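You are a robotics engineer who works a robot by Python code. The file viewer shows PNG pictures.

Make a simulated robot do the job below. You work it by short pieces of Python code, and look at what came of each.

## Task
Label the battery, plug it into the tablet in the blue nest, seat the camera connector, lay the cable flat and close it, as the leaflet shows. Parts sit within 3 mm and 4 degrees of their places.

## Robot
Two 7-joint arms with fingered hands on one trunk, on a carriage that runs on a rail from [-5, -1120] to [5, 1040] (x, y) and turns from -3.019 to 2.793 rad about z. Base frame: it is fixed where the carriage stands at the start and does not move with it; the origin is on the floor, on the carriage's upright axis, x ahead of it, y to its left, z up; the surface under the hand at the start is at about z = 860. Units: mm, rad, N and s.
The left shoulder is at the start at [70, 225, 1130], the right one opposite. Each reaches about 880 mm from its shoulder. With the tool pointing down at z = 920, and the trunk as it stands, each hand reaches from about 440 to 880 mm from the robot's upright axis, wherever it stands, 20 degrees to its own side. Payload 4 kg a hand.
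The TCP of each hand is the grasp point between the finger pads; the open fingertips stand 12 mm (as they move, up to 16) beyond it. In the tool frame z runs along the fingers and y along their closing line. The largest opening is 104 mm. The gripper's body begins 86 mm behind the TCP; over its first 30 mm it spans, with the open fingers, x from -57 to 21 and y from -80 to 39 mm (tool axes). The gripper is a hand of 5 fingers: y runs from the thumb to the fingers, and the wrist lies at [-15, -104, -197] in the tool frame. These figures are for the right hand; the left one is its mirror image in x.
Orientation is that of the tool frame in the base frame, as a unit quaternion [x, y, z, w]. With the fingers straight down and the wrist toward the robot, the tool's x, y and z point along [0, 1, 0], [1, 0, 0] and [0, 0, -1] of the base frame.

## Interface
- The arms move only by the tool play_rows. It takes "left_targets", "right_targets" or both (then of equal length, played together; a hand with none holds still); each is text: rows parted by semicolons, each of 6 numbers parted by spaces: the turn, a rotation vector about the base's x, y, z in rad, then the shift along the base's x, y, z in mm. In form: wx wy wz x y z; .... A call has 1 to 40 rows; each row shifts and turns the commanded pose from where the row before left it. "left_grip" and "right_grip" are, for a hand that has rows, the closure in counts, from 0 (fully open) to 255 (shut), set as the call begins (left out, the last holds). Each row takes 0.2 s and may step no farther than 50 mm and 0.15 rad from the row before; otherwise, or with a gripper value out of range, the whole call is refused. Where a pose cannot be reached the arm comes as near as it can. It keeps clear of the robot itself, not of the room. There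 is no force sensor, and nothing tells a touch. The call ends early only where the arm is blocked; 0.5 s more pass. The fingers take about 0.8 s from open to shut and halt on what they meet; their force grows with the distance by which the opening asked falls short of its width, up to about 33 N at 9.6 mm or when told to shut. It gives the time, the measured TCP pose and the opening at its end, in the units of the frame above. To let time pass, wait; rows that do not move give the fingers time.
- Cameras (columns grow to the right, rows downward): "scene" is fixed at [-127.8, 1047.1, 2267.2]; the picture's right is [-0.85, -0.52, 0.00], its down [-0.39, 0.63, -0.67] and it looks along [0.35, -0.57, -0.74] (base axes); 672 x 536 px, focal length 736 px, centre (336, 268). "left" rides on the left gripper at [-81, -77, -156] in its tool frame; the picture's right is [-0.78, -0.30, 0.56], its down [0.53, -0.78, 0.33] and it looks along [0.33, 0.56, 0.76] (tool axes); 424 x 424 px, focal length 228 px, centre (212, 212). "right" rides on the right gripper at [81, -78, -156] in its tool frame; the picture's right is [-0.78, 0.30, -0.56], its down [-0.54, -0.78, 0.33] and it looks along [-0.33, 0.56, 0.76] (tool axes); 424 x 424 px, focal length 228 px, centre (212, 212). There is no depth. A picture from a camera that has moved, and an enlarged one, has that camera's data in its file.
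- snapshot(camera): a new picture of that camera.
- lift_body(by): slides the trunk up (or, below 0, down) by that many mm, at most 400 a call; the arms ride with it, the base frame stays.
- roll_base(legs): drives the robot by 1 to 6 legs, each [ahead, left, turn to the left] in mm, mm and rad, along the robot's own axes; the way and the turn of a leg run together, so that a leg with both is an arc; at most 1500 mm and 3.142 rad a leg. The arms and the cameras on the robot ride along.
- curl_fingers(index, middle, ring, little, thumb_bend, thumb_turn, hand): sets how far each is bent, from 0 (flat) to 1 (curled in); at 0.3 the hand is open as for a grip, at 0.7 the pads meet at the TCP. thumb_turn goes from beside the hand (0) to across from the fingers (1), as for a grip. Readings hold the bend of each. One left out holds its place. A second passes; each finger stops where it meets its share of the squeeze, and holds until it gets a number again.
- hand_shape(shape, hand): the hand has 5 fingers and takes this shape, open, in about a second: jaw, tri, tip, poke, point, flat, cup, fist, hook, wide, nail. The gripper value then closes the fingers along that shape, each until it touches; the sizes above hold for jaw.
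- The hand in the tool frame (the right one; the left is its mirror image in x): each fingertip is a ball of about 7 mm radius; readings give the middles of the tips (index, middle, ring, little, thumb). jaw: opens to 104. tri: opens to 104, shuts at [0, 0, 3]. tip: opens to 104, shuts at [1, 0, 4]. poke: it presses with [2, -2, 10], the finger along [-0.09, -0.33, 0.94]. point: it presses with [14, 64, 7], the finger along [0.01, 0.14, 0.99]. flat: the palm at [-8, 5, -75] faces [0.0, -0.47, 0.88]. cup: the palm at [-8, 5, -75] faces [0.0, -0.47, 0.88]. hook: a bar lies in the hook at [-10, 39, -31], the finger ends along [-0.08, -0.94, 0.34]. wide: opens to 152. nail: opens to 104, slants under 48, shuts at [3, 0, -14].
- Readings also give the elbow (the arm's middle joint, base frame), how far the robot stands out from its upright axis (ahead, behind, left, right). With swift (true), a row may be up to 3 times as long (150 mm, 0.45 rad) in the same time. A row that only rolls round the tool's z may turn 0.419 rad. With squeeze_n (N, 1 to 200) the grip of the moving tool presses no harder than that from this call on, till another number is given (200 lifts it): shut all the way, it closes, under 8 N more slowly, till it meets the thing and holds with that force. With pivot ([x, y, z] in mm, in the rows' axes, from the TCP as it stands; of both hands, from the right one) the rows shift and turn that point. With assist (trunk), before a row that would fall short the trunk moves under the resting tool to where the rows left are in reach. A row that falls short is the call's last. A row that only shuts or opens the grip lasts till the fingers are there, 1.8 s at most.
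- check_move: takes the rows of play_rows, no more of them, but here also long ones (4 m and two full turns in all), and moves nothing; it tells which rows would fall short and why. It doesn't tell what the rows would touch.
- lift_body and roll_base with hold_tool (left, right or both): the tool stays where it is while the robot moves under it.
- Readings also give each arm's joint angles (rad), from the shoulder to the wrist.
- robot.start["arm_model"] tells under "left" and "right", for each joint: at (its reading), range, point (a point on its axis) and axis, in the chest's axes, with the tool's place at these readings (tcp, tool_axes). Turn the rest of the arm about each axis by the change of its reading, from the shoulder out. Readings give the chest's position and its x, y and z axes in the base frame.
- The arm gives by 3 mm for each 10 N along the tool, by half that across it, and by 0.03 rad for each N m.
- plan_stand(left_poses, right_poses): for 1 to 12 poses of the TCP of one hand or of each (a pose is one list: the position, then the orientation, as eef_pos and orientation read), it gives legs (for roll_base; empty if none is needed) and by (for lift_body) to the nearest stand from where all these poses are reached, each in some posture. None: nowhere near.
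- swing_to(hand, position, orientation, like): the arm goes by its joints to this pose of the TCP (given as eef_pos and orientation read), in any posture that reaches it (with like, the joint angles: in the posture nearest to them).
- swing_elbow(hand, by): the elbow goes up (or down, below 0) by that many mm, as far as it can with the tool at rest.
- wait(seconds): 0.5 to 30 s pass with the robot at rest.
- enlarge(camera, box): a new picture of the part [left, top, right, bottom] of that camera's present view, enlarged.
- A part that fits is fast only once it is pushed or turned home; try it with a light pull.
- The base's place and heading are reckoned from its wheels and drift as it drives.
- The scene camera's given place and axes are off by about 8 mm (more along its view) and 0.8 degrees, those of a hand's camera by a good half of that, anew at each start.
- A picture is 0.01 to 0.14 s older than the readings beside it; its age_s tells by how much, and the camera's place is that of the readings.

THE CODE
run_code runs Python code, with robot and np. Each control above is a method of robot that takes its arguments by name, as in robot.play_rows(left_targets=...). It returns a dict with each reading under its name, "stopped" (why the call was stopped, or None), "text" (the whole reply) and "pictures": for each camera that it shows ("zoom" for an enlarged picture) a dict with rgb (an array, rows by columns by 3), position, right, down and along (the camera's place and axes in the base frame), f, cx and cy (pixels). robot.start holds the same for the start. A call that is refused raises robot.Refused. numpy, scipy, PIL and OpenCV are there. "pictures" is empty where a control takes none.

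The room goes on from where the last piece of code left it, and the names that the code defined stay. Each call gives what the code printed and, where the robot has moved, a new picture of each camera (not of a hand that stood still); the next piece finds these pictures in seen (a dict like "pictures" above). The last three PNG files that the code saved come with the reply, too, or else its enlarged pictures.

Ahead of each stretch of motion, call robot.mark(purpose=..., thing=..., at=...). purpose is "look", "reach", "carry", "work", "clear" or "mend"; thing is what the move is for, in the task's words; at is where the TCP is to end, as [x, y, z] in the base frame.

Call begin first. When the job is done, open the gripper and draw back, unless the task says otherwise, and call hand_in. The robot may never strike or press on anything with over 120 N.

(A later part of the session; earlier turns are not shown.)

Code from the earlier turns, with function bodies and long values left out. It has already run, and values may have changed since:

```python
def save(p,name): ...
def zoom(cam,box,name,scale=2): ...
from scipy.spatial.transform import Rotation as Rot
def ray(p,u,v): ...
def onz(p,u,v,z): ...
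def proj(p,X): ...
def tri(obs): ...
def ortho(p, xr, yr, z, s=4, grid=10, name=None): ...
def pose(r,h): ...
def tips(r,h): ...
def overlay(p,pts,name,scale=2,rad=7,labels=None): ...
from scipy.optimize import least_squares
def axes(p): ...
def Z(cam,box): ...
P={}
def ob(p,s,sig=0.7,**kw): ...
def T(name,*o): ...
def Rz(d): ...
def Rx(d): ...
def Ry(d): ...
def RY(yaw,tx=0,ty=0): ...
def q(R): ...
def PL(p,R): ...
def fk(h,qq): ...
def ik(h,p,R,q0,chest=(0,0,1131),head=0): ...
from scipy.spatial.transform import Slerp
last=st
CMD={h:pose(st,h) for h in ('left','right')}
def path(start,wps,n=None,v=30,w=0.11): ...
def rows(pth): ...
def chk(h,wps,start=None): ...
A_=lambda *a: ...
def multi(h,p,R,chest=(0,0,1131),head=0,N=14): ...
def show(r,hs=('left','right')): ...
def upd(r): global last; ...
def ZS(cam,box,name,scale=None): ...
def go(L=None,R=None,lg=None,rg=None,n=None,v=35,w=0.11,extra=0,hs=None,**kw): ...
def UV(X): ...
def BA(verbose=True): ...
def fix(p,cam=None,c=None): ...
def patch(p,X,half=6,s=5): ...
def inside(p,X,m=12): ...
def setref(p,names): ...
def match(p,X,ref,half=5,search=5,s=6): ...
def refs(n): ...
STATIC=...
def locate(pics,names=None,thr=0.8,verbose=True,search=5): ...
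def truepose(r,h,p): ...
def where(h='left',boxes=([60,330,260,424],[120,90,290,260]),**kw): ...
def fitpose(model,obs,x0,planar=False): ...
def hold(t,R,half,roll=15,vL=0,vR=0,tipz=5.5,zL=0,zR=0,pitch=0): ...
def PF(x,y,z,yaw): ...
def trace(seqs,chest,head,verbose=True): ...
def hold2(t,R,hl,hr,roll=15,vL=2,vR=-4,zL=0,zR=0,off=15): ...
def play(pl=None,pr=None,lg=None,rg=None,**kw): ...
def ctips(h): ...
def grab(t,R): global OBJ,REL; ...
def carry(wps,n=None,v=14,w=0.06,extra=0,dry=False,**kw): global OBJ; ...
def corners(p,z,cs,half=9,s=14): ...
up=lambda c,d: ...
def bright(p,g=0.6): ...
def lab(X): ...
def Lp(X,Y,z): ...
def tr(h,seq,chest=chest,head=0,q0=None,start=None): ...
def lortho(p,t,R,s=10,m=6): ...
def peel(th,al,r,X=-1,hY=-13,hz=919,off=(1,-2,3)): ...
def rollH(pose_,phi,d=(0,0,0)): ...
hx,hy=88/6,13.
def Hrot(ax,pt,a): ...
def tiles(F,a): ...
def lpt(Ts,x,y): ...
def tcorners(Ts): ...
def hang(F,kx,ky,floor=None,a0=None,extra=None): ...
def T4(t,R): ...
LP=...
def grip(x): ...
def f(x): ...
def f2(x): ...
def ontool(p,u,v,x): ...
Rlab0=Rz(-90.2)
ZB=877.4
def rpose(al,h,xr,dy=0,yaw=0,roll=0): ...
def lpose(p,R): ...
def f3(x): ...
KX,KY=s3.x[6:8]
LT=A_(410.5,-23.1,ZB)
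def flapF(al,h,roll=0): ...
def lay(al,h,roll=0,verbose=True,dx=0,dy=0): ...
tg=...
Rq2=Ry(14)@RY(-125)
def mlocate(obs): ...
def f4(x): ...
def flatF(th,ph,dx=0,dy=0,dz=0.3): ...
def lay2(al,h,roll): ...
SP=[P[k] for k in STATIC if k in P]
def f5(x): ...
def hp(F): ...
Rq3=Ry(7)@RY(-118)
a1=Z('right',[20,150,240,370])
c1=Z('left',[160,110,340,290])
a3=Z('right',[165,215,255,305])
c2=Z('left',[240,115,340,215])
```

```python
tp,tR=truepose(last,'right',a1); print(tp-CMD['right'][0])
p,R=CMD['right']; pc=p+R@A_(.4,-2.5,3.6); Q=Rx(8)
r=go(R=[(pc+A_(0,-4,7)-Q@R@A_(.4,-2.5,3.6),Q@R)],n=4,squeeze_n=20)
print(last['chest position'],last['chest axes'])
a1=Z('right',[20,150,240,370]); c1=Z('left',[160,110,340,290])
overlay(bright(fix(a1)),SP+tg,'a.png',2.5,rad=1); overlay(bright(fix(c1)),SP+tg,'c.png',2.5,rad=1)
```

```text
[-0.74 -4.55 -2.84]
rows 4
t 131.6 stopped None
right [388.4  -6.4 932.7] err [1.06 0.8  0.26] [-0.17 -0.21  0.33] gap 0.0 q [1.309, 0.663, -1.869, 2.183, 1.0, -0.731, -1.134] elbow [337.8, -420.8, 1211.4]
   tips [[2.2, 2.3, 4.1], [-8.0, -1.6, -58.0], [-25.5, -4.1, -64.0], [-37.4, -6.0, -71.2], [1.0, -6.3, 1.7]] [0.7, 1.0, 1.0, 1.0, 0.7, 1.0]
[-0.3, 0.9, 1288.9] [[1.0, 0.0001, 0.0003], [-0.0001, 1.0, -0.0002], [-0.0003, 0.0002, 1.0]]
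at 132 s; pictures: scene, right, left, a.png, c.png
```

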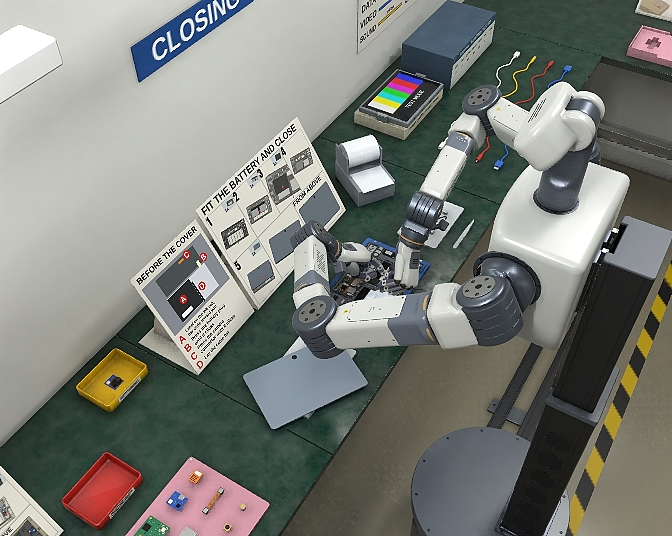

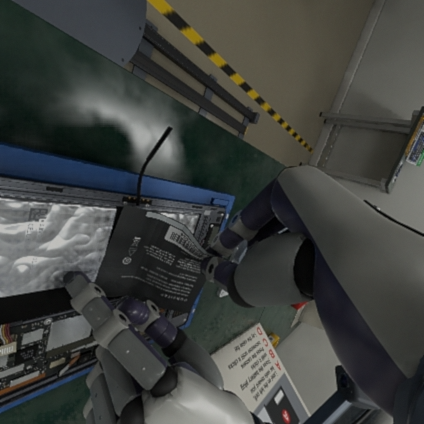

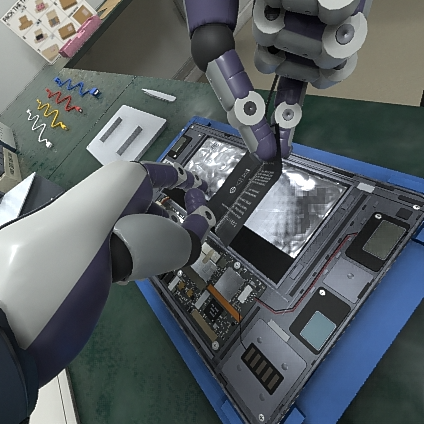

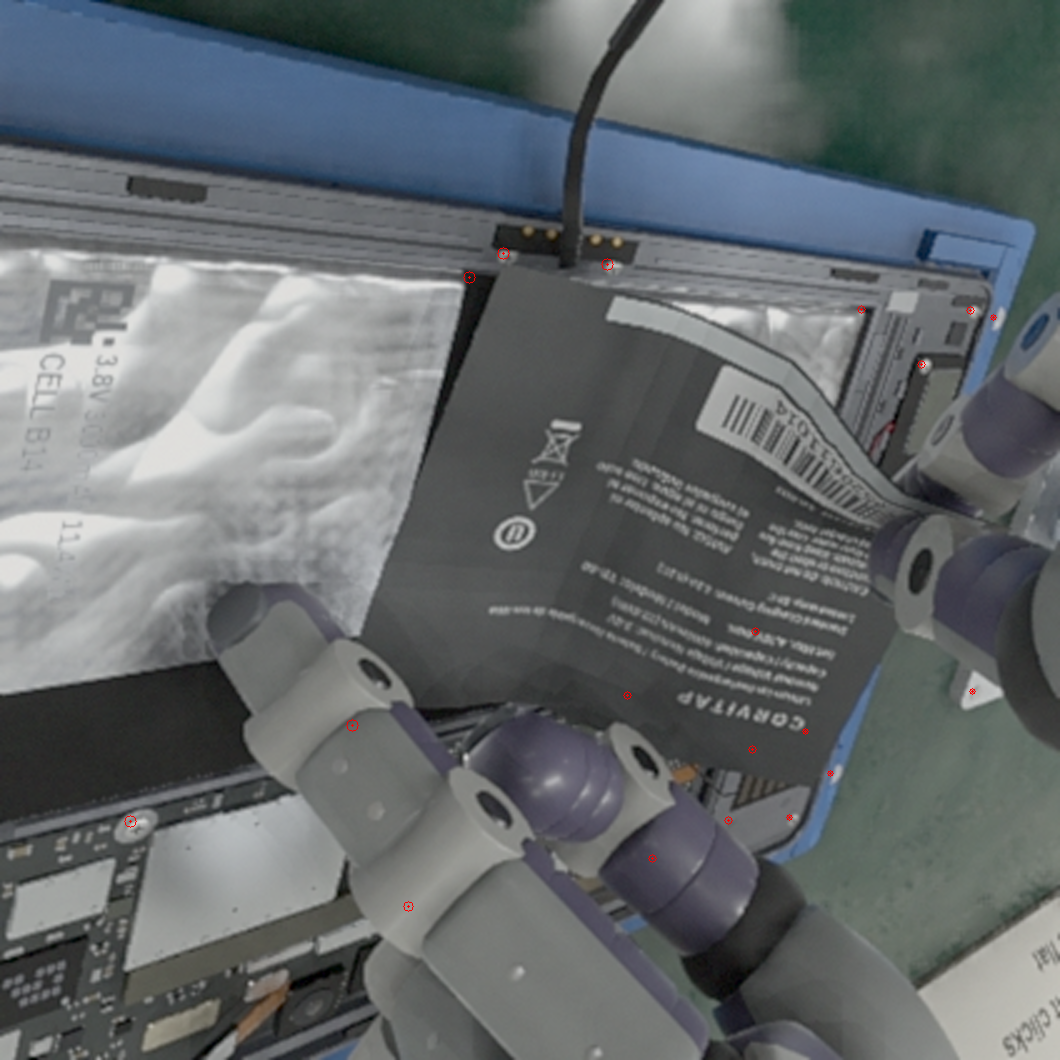

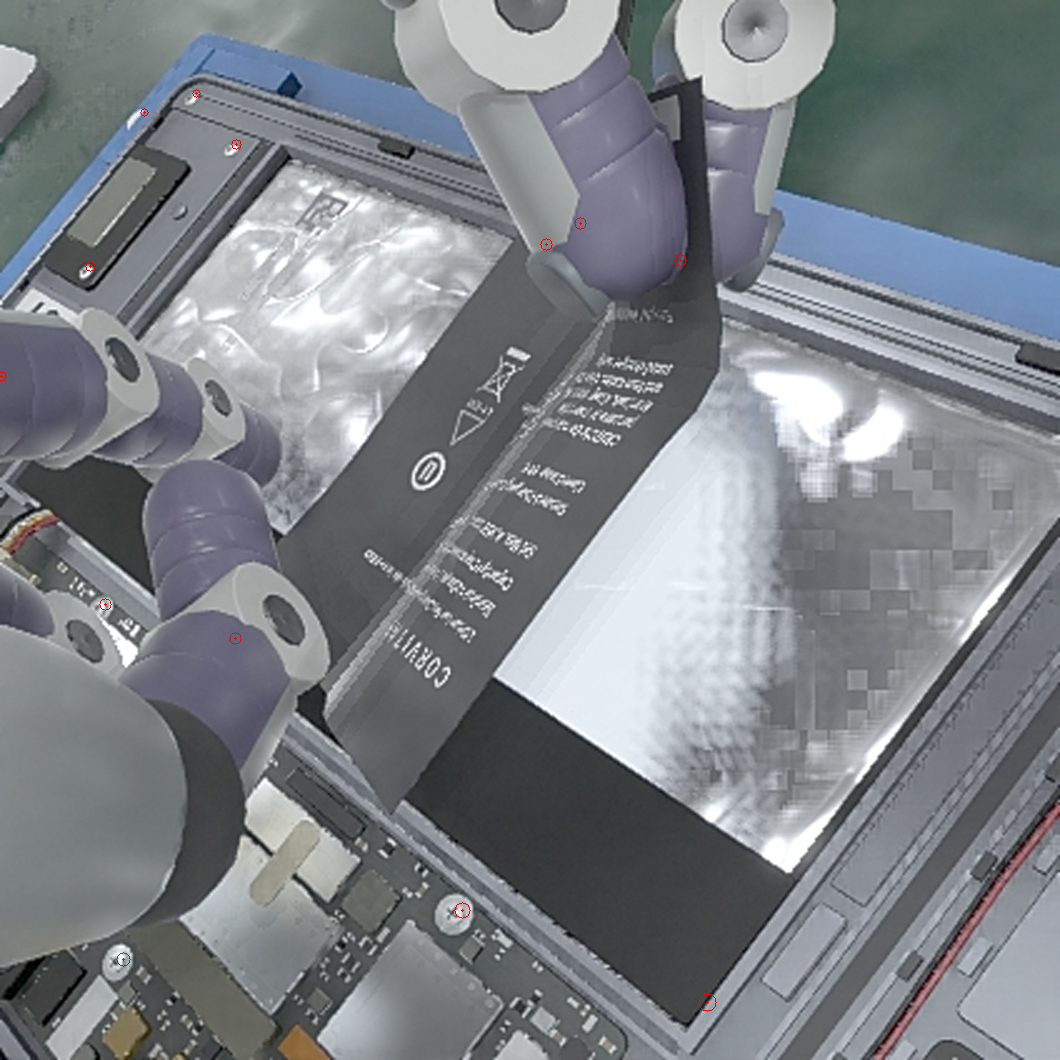

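```python
mlocate([(a1,2.5,{'scrF':(135,825),'ndotFL':(834,774),'scrK':(792,819),'scrH':(612,267),'scrI':(507,257),'scrJ':(974,311),'scrN':(925,366),'ndotNL':(997,318)})])
mlocate([(c1,2.5,{'scrA':(191,97),'scrB':(231,148),'scrC':(85,271),'scrG':(453,914),'scrM':(116,962)})])
a2=Z('right',[85,190,225,330]); a3=Z('right',[165,215,255,305]); c2=Z('left',[200,115,330,255])
overlay(bright(fix(a2)),[],'a.png',2.5);overlay(bright(fix(a3)),[],'b.png',2.5); overlay(bright(fix(c2)),[],'c.png',2.5)
```

```text
[-0.11 -0.11 -0.02] [-0.46 -0.92  0.36] [ 0.1  0.1 -0.   0.4  0.4 -0.4 -0.5 -0.1  0.3 -0.4 -0.   0.5 -0.3 -0.2 -0.   0.2 -0.3 -0.3 -0.1 -0.3 -0.7  0.3]
[ 0.08  0.01 -0.02] [ 1.01 -0.32 -0.45] [-0.1  0.1  0.1  0.4 -0.1 -0.9  0.2 -0.  -0.   0.1  0.2  0.  -0.1  0.7 -0.2 -0.3]
at 132 s; pictures: a.png, b.png, c.png
```

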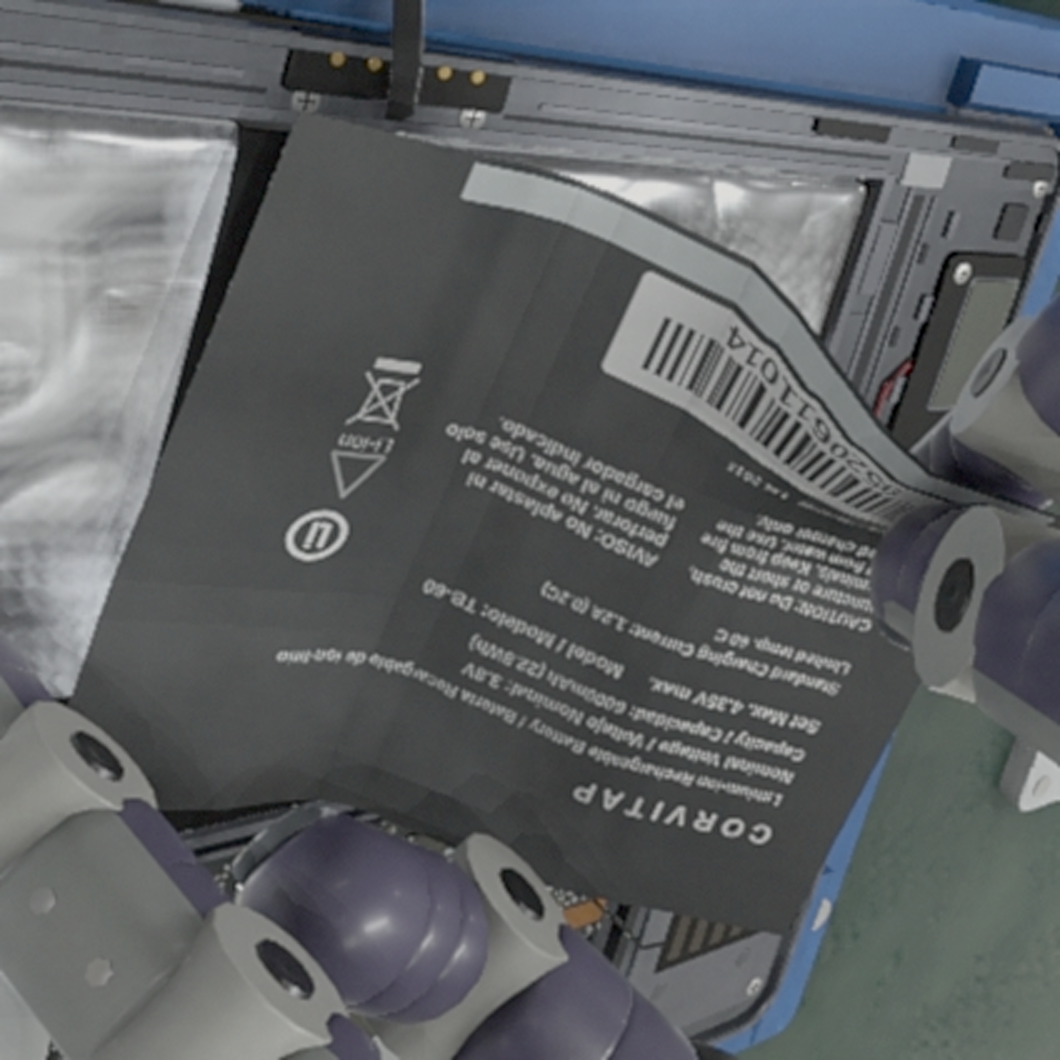

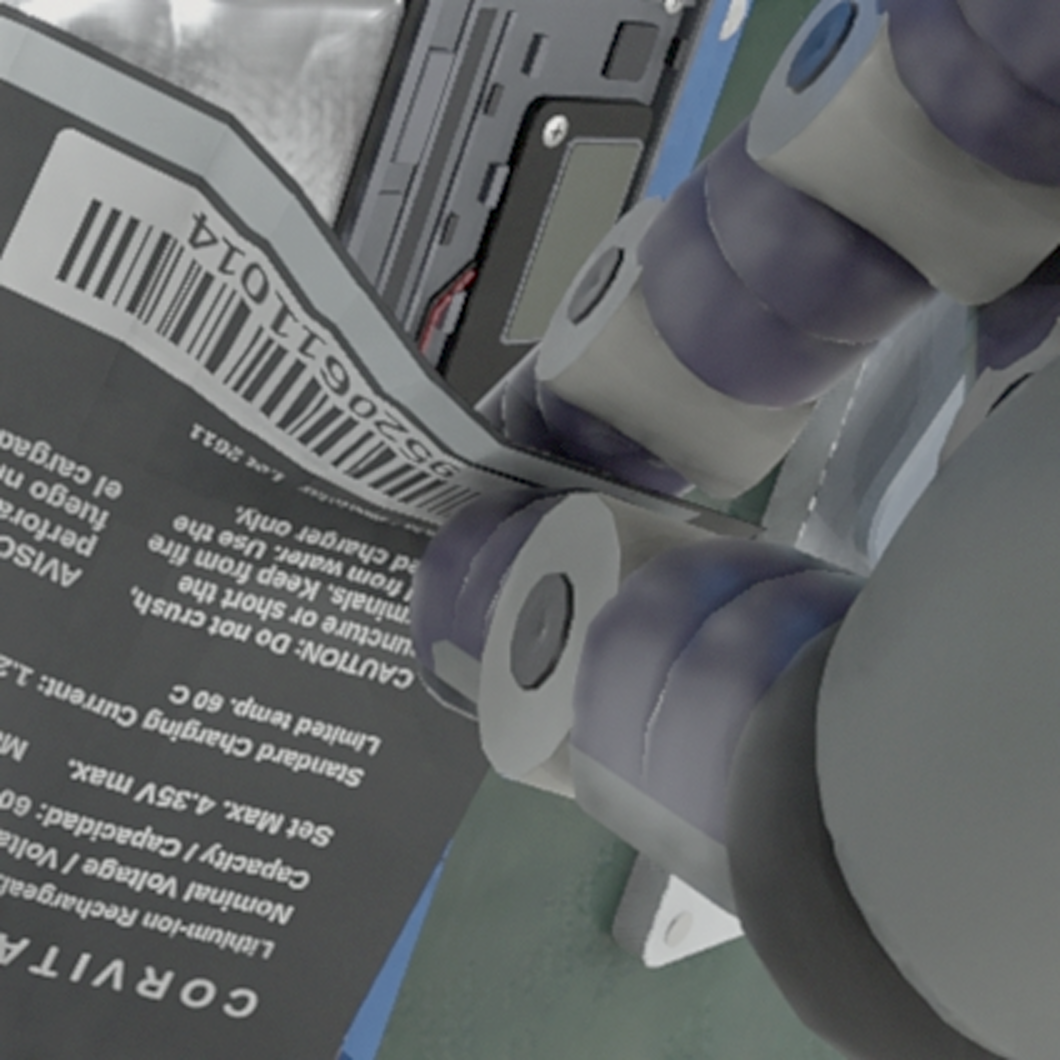

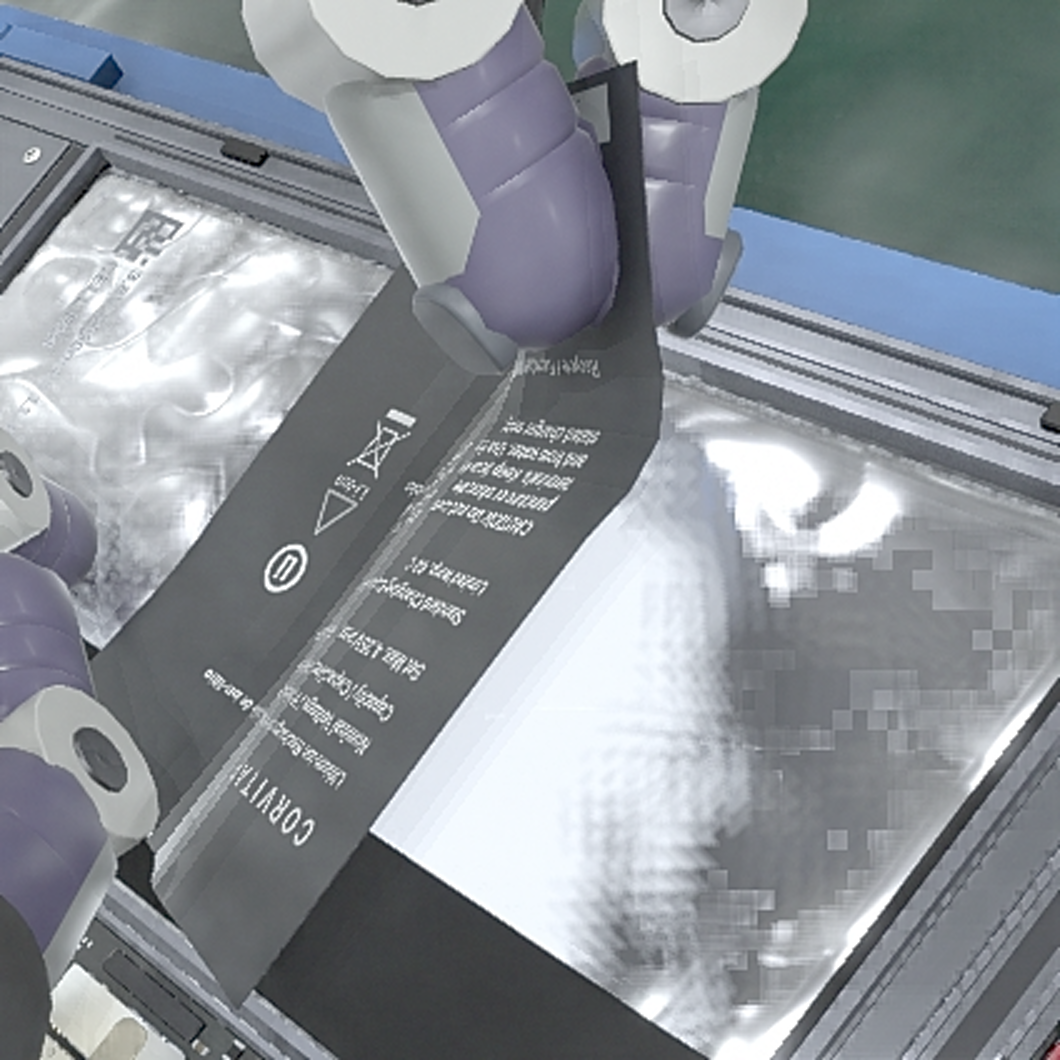

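```python
LP['ion']=(25.5,21.0)
m={'lab1':T('lab1',(a2,2.5,792,935),(c2,2.5,237,1011)),'lab4':T('lab4',(a3,2.5,769,528),(c2,2.5,636,61)),'bar':T('bar',(a2,2.5,398,366),(c2,2.5,402,417)),
'li':T('li',(a2,2.5,317,535),(c2,2.5,285,567)),'C':T('C',(a2,2.5,761,833),(c2,2.5,303,835)),'ion':T('ion',(a2,2.5,277,656),(c2,2.5,206,672))}
o2=[(fix(c2),{'kink':(659,440),'st1':(607,85)}),(fix(a2),{'st2':(475,163),'lab3':(303,111),'bcTR':(600,371)})]
def f5(x):
    R=Rlab0@Rot.from_euler('ZYX',x[3:6],degrees=True).as_matrix(); C=T4(x[:3],R); a=np.radians(x[6:14])
    F=C@Hrot(1,A_(-hx,0,0),-a[1])@Hrot(0,A_(0,-hy,0),-a[0]); Ts=tiles(F,a); f5.F=F; f5.Ts=Ts
    return np.concatenate([lpt(Ts,*LP[n])-v for n,v in m.items()]+[(proj(p,lpt(Ts,*LP[n]))-np.array(uv)/2.5)/3 for p,d in o2 for n,uv in d.items()]+[x[8:14]/A_(50,5,5,5,5,50)])
s5=least_squares(f5,np.r_[LT,0,30,0,42,-18,np.zeros(6)]); print(s5.x,f5(s5.x).round(1))
print({n:lpt(f5.Ts,*LP[n]).round(1) for n in ('lab1','lab2','lab3','lab4')},[lpt(f5.Ts,x,y).round(1) for x,y in ((15,14),(44,14),(15,-12),(44,-12))])
tp,tR=truepose(last,'right',a1); print(tp-CMD['right'][0])
```

```text
lab1 [453.28   2.01 919.36] [0.17 0.17]
lab4 [385.    -4.31 942.69] [0.35 0.35]
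bar [392.06 -50.05 885.55] [0.01 0.01]
li [412.64 -52.12 882.98] [0.01 0.01]
C [439.44  -5.56 915.58] [0.14 0.14]
ion [427.35 -52.34 882.28] [0.03 0.03]
[409.64 -30.47 896.99 -10.2   44.89  -9.72  45.42  11.09 -30.19   0.07   0.59   0.     0.94   6.43] [ 0.3 -0.6 -0.3  0.2 -0.4 -0.  -0.1  0.3  0.2  0.1  0.2  0.   0.4  0.1 -0.2  0.3 -0.3 -0.1  0.6 -0.3  0.1 -0.3  0.3  0.2 -0.1 -0.1 -0.3  0.3 -0.6
  0.   0.1  0.   0.2  0.1]
{'lab1': array([453.6,   1.5, 919.1]), 'lab2': array([443.9, -72. , 877.2]), 'lab3': array([366.4, -66.4, 883.3]), 'lab4': array([385.2,  -4.8, 942.7])} [array([421.6, -41.9, 885. ]), array([419. , -69.8, 877.5]), array([395.8, -40.3, 888. ]), array([393.2, -68.2, 880.5])]
[ 0.84  0.51 -0.69]
at 132 s; pictures: none, as the robot has not moved
```

```python
r=go(R=[up(CMD['right'],(2,-4,12)),up(CMD['right'],(3,-4,28))],n=7)
a1=Z('right',[20,120,260,360]); c1=Z('left',[160,70,360,270])
overlay(bright(fix(a1)),SP+tg,'a.png',2.5,rad=1); overlay(bright(fix(c1)),SP+tg,'c.png',2.5,rad=1)
```

```text
rows 7
t 133.6 stopped None
right [390.7  -9.4 961.6] err [0.36 1.8  1.16] [-0.17 -0.21  0.33] gap 0.0 q [1.384, 0.682, -1.855, 2.224, 1.084, -0.749, -1.141] elbow [342.1, -424.9, 1234.7]
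   tips [[2.2, 2.3, 4.1], [-8.0, -1.6, -58.0], [-25.5, -4.1, -64.0], [-37.4, -6.0, -71.2], [-0.7, -7.6, 1.5]] [0.7, 1.0, 1.0, 1.0, 0.7, 1.0]
at 134 s; pictures: scene, right, left, a.png, c.png
```

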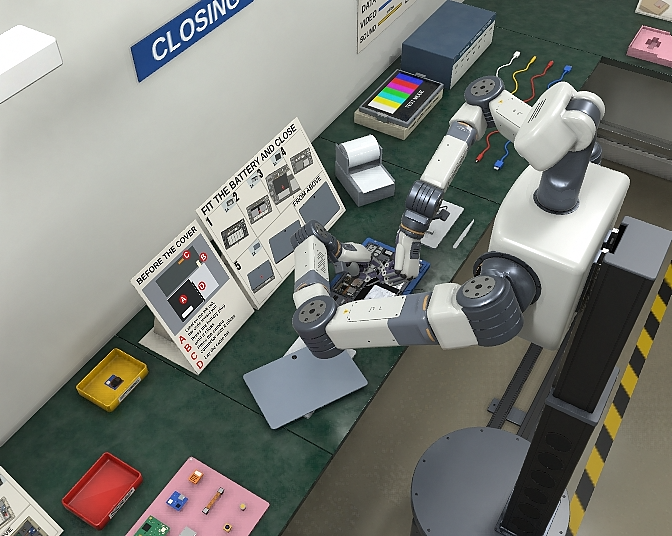

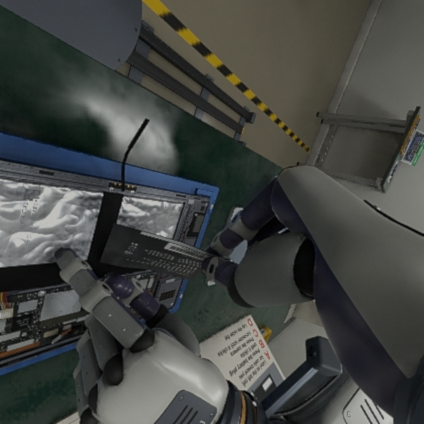

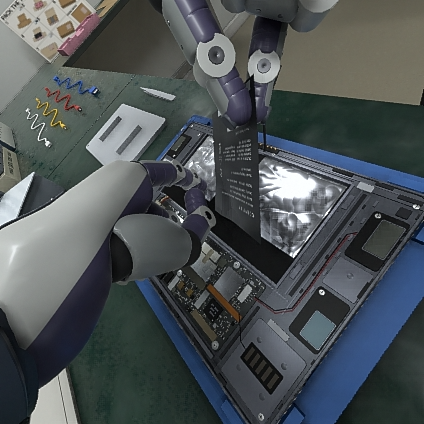

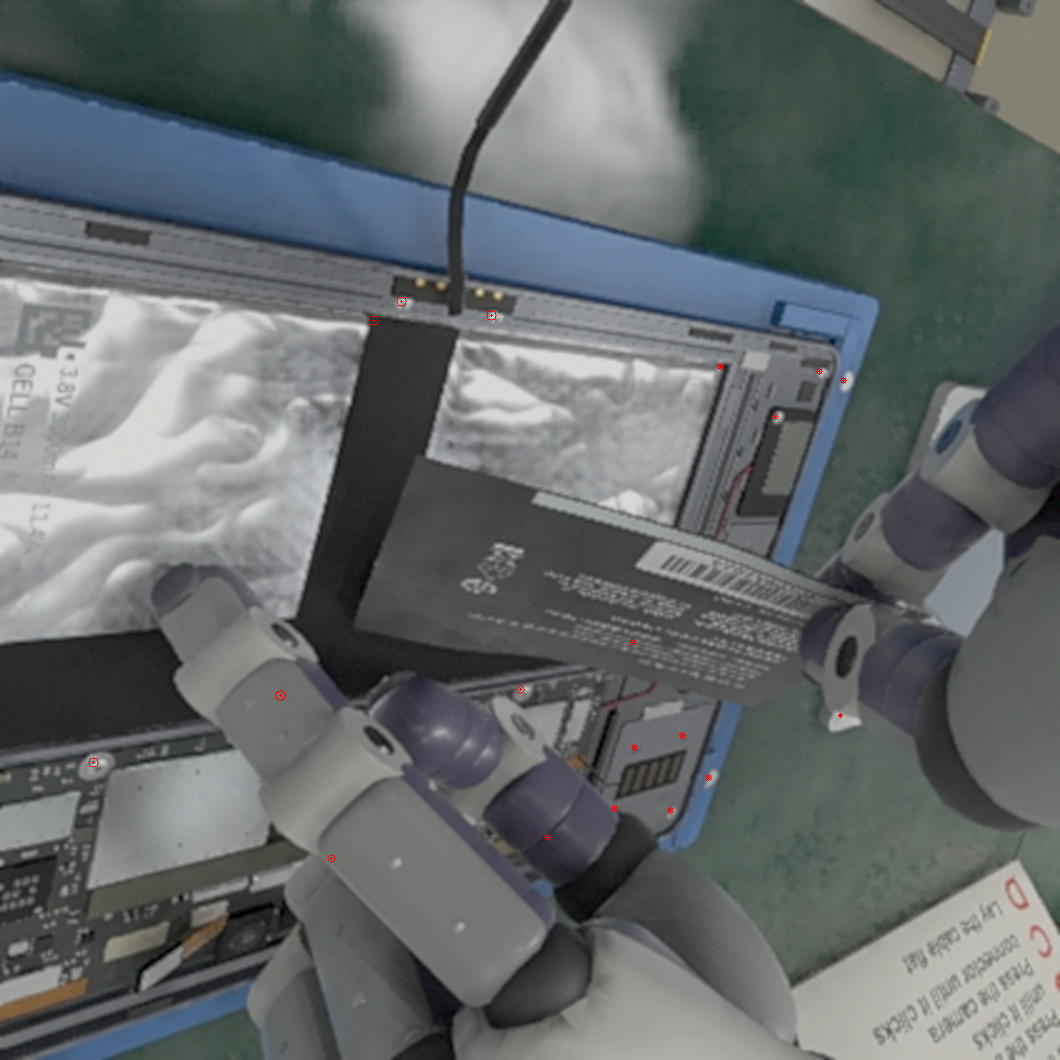

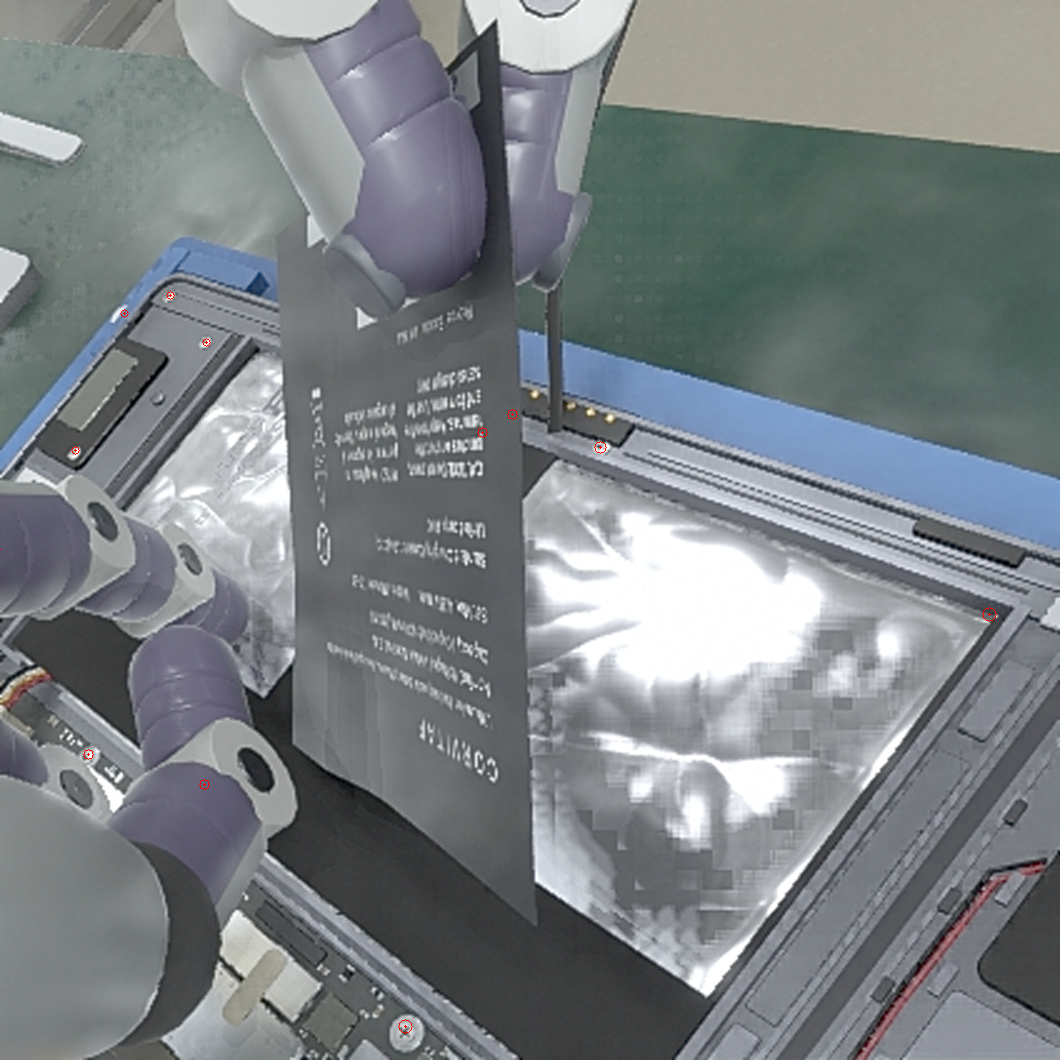

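```python
mlocate([(a1,2.5,{'scrF':(96,766),'ndotFL':(712,778),'scrG':(523,691),'scrH':(494,317),'scrI':(404,304),'scrN':(778,417),'ndotNL':(847,381)})])
mlocate([(c1,2.5,{'scrA':(168,296),'scrB':(205,343),'scrC':(74,453),'scrG':(405,1032),'scrH':(601,447)})])
m={'lab1':T('lab1',(a1,2.5,748,705),(c1,2.5,537,925)),'lab2':T('lab2',(a1,2.5,356,628),(c1,2.5,293,745)),'lab3':T('lab3',(a1,2.5,417,456),(c1,2.5,276,238)),'li':T('li',(a1,2.5,479,586),(c1,2.5,323,543))}
o2=[(fix(c1),{'lab4':(498,20),'C':(491,770)}),(fix(a1),{'st2':(539,492),'bcTR':(635,563)})]
def fitgrip(x0,floor=ZB+.3):
    def f(x):
        F=T4(*CMD['right'])@grip(x); f.a=hang(F,KX,KY,floor=floor); Ts=tiles(F,f.a); f.Ts=Ts
        return np.concatenate([lpt(Ts,*LP[n])-v for n,v in m.items()]+[(proj(p,lpt(Ts,*LP[n]))-np.array(uv)/2.5)/2 for p,d in o2 for n,uv in d.items()])
    s=least_squares(f,x0,jac=lambda x:np.array([(f(x+d)-f(x-d))/(2*d.max()) for d in np.eye(6)*.2]).T,max_nfev=15); e=f(s.x)
    print(s.x,e.round(1),np.degrees(f.a)); print({n:lpt(f.Ts,*LP[n]).round(1) for n in ('lab1','lab2','lab3','lab4')}); return s.x
GX=fitgrip(A_(-33,-26,0,3,-5,-13)); G=grip(GX)
```

```text
[-0.08 -0.13  0.05] [-0.25 -0.71  0.52] [ 0.4 -0.1 -0.3  0.1  0.2  0.4  0.1 -0.1 -0.4 -0.5  0.3  0.2 -0.4  0.1 -0.2 -0.4  0.1 -0.2 -0.5  0.4]
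[ 0.07 -0.09  0.11] [ 0.44 -0.26  1.35] [ 0.3  0.3 -0.1 -0.1 -0.3 -0.5  0.3 -0.2 -0.2  0.4  0.2 -0.3  0.3  0.3 -0.2  1. ]
lab1 [440.58  18.56 921.19] [0.14 0.14]
lab2 [434.99 -56.48 878.13] [0.06 0.06]
lab3 [377.98 -80.42 925.5 ] [0.01 0.01]
li [411.19 -51.24 906.68] [0.03 0.03]
[-32.93 -26.75   0.68   2.79  -5.55 -11.9 ] [ 0.   0.2  0.6 -0.6 -0.4 -0.7 -0.2 -0.1  0.  -0.   0.2 -0.4  0.  -0.2  0.3  0.6 -0.2 -0.2 -0.7  0.5] [ 2.24 -0.37 -1.62 -0.74  0.76 -0.74  0.78  4.32]
{'lab1': array([440.6,  18.8, 921.8]), 'lab2': array([434.3, -56.9, 877.4]), 'lab3': array([377.8, -80.5, 925.5]), 'lab4': array([386.5,  -6.4, 972.1])}
at 134 s; pictures: none, as the robot has not moved
```

```python
hov=lay2(22,50,-2)
mid=Slerp([0,1],Rot.from_matrix([CMD['right'][1],hov[1]]))
pr=[CMD['right']]*3+path(CMD['right'],[(A_(392,-3,958),mid(.35).as_matrix()),(A_(394,6,943),mid(.75).as_matrix()),hov],n=10,w=0.1)
pl=path(CMD['left'],[lpose((432,-85,892),Rq3),lpose((462,-60,925),Rq3),lpose((472,-20,930),Rq2)],n=11)
for p,R in pr[2::2]:
    F=T4(p,R)@G; Ts=tiles(F,hang(F,KX,KY,floor=ZB)); print(p.round(),lpt(Ts,-44,39).round(1),lpt(Ts,44,39).round(1),lpt(Ts,44,-39).round(1))
pl+=[pl[-1]]*(len(pr)-len(pl))
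ck=robot.check_move(left_targets=rows(pl),right_targets=rows(pr))['text']; print(ck)
if ck.startswith('every'):
    robot.mark(purpose='mend',thing='label',at=[float(v) for v in hov[0]])
    r=play(pl,pr)
    a1=Z('right',[30,150,250,370]); c1=Z('left',[150,90,370,310])
    overlay(bright(fix(a1)),SP+tg,'a.png',2.5,rad=1); overlay(bright(fix(c1)),SP+tg,'c.png',2.5,rad=1)
    for p in (a1,c1): print({k:(proj(fix(p),P[k])*2.5).round().tolist() for k in STATIC if k in P and inside(fix(p),P[k])})
```

```text
22 50 -2 [ 5.2 87.4  4.8] 11.3 [394.01  11.81 926.72]
[390. -11. 960.] [440.4  18.9 921.7] [434.  -56.7 877.1] [377.7 -80.5 925.5]
[391. -10. 960.] [440.3  19.5 920.9] [433.5 -56.5 877.2] [378.2 -80.1 926.8]
[392.  -5. 959.] [440.9  21.2 917. ] [432.1 -57.3 878.6] [379.6 -77.8 932.5]
[393.   0. 954.] [446.   20.7 913.8] [439.5 -62.2 885.6] [382.3 -75.2 937. ]
[394.   6. 944.] [450.8  20.2 905.8] [445.5 -65.7 888.6] [383.8 -71.4 935.9]
[394.  11. 930.] [454.   20.2 896.1] [448.9 -67.  889. ] [383.4 -66.6 931.3]
every row is in reach
left fingertips at the last pose, as now bent (base frame): [[472.0, -21.0, 937.0], [544.0, 23.0, 978.0], [559.0, 17.0, 980.0], [570.0, 10.0, 982.0], [493.0, 8.0, 958.0]]
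right fingertips at the last pose, as now bent (base frame): [[397.0, 10.0, 924.0], [344.0, 26.0, 955.0], [342.0, 43.0, 961.0], [340.0, 55.0, 967.0], [399.0, 10.0, 933.0]]
t 136.6 stopped None
left [518.9  21.6 925.4] err [ 0.17 -1.4  -0.47] [ 0.16 -0.19  0.16] gap 96.2 q [1.171, 0.232, -1.395, 0.922, 2.007, -1.545, -1.508] elbow [379.4, 286.2, 1162.4]
   tips [[-13.6, 62.2, -0.4], [10.5, -6.6, -56.3], [24.7, -9.9, -62.6], [37.1, -9.2, -66.9], [-16.8, 31.0, -26.1]] [0.29, 1.0, 1.0, 1.0, 1.0, 0.87]
right [395.   11.8 927.3] err [ 0.99 -0.01  0.58] [0.16 0.25 0.35] gap 0.0 q [1.36, 0.106, -2.032, 2.093, 0.696, -1.524, -0.764] elbow [404.3, -242.0, 1208.5]
   tips [[2.2, 2.3, 4.1], [-8.0, -1.6, -58.0], [-25.5, -4.1, -64.0], [-37.4, -6.0, -71.2], [-0.7, -7.6, 1.5]] [0.7, 1.0, 1.0, 1.0, 0.7, 1.0]
{'ndotFL': [882.0, 669.0], 'scrE': [51.0, 350.0], 'scrF': [256.0, 351.0], 'scrG': [659.0, 480.0], 'scrFL': [670.0, 624.0], 'scrFR': [41.0, 453.0], 'scrM': [450.0, 528.0], 'scrK': [815.0, 676.0], 'scrH': [672.0, 96.0], 'scrI': [564.0, 49.0], 'dimple1': [748.0, 639.0], 'dimple2': [782.0, 596.0], 'dimple3': [845.0, 615.0]}
{'ndotNR': [191.0, 230.0], 'ndotNL': [1004.0, 407.0], 'ndotFL': [652.0, 981.0], 'scrA': [227.0, 214.0], 'scrB': [257.0, 240.0], 'scrC': [169.0, 309.0], 'scrD': [116.0, 372.0], 'scrE': [93.0, 490.0], 'scrF': [200.0, 480.0], 'scrG': [430.0, 585.0], 'scrFL': [381.0, 803.0], 'scrM': [234.0, 646.0], 'scrJ': [913.0, 357.0], 'scrK': [541.0, 924.0], 'scrN': [823.0, 391.0], 'scrH': [523.0, 275.0], 'scrI': [467.0, 262.0], 'disc': [54.0, 485.0], 'dimple1': [465.0, 832.0], 'dimple2': [521.0, 751.0], 'dimple3': [597.0, 792.0]}
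at 137 s; pictures: scene, right, left, a.png, c.png
```

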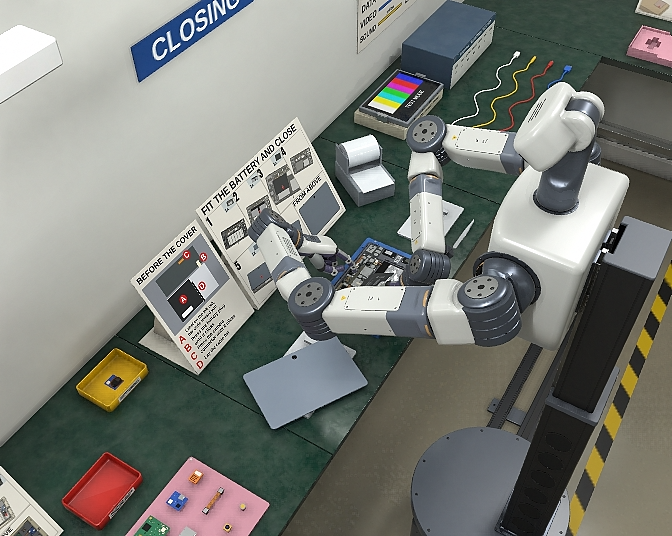

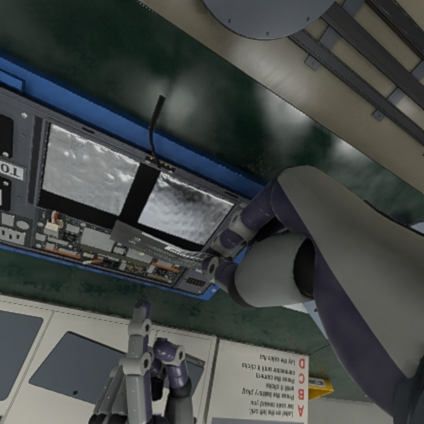

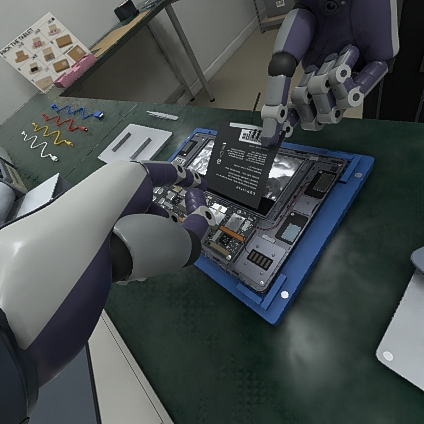

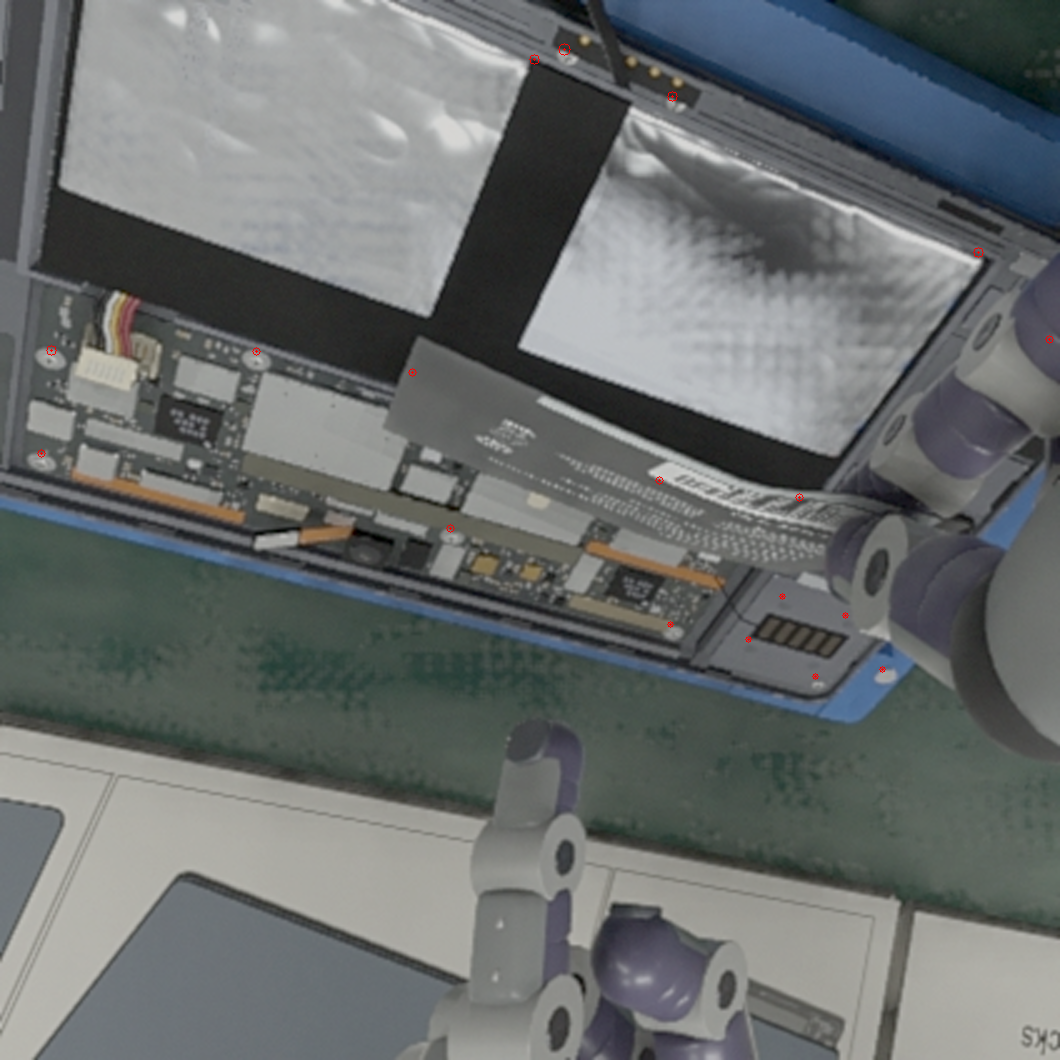

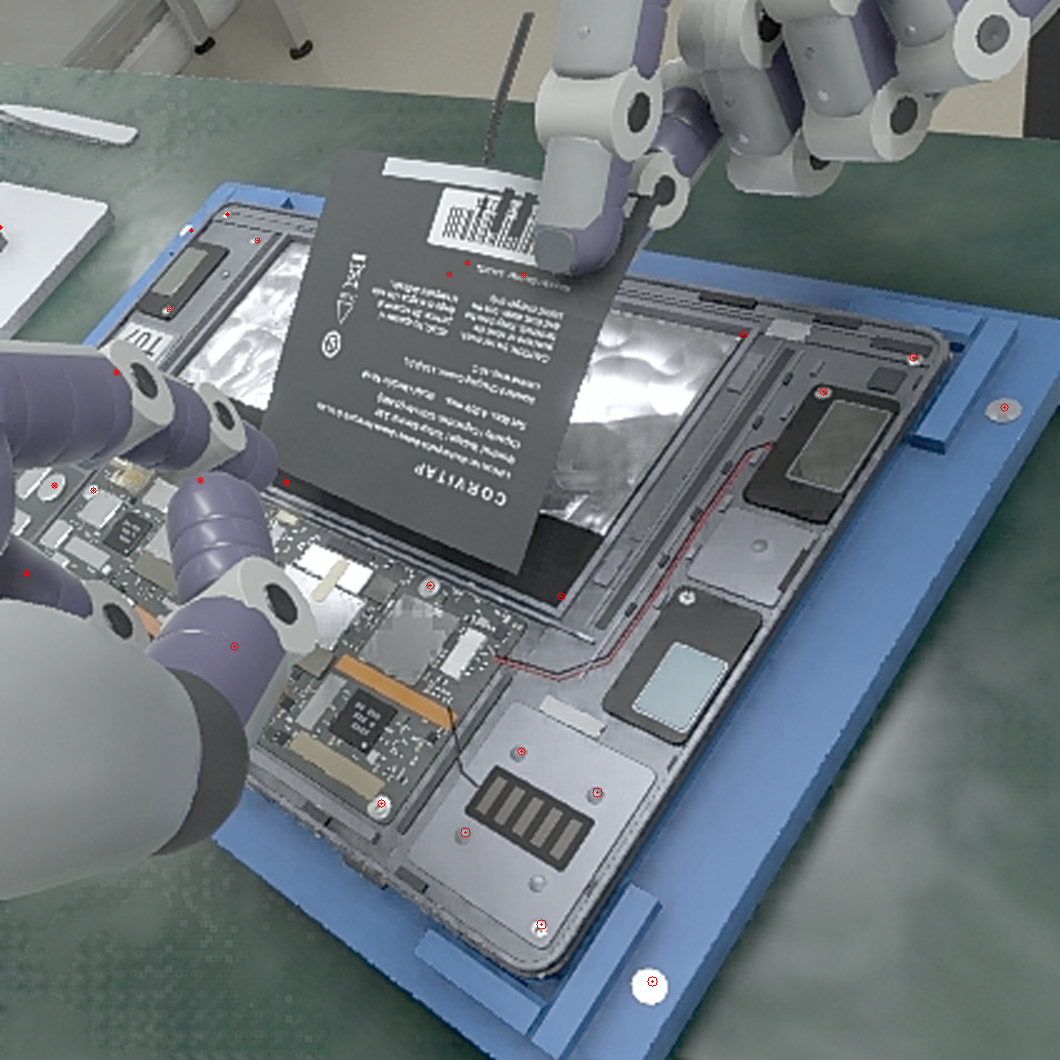

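```python
mlocate([(a1,2.5,{'scrE':(51,358),'scrF':(257,359),'scrFR':(41,462),'scrM':(452,537),'scrFL':(673,632),'scrK':(818,684),'ndotFL':(885,676),'scrH':(675,104),'scrI':(567,57)})])
mlocate([(c1,2.5,{'scrA':(225,215),'scrB':(255,241),'scrC':(167,310),'scrE':(92,492),'scrG':(429,587),'scrFL':(379,807),'scrK':(539,928),'ndotFL':(649,986),'ndotNL':(1003,410),'scrJ':(912,359),'scrN':(822,393)})])
a2=Z('right',[102,205,172,275]); a3=Z('right',[170,220,245,295]); c2=Z('left',[195,115,295,215])
overlay(bright(fix(a2)),[],'a.png',2.5);overlay(bright(fix(a3)),[],'b.png',2.5); overlay(bright(fix(c2)),[],'c.png',2.5)
```

```text
[ 0.11 -0.01  0.05] [-0.74 -1.11  0.91] [ 0.1  0.5 -0.2  0.2  0.4 -0.   0.  -0.6 -0.6 -0.1 -0.4 -0.2  0.2  0.5 -0.1 -0.4  0.1 -0.1  0.3 -0.   0.1 -0.5 -0.8  0.7]
[-0.07 -0.02  0.04] [ 0.54 -0.94  0.42] [ 0.5  0.3  0.  -0.   0.2 -0.  -0.7 -0.3 -0.4  0.3 -0.2 -0.3  0.   0.1  0.6 -0.4 -0.  -0.6  0.2  0.3 -0.1  0.5 -0.2 -0.1  0.1  0.4 -0.7  0.3]
at 137 s; pictures: a.png, b.png, c.png
```

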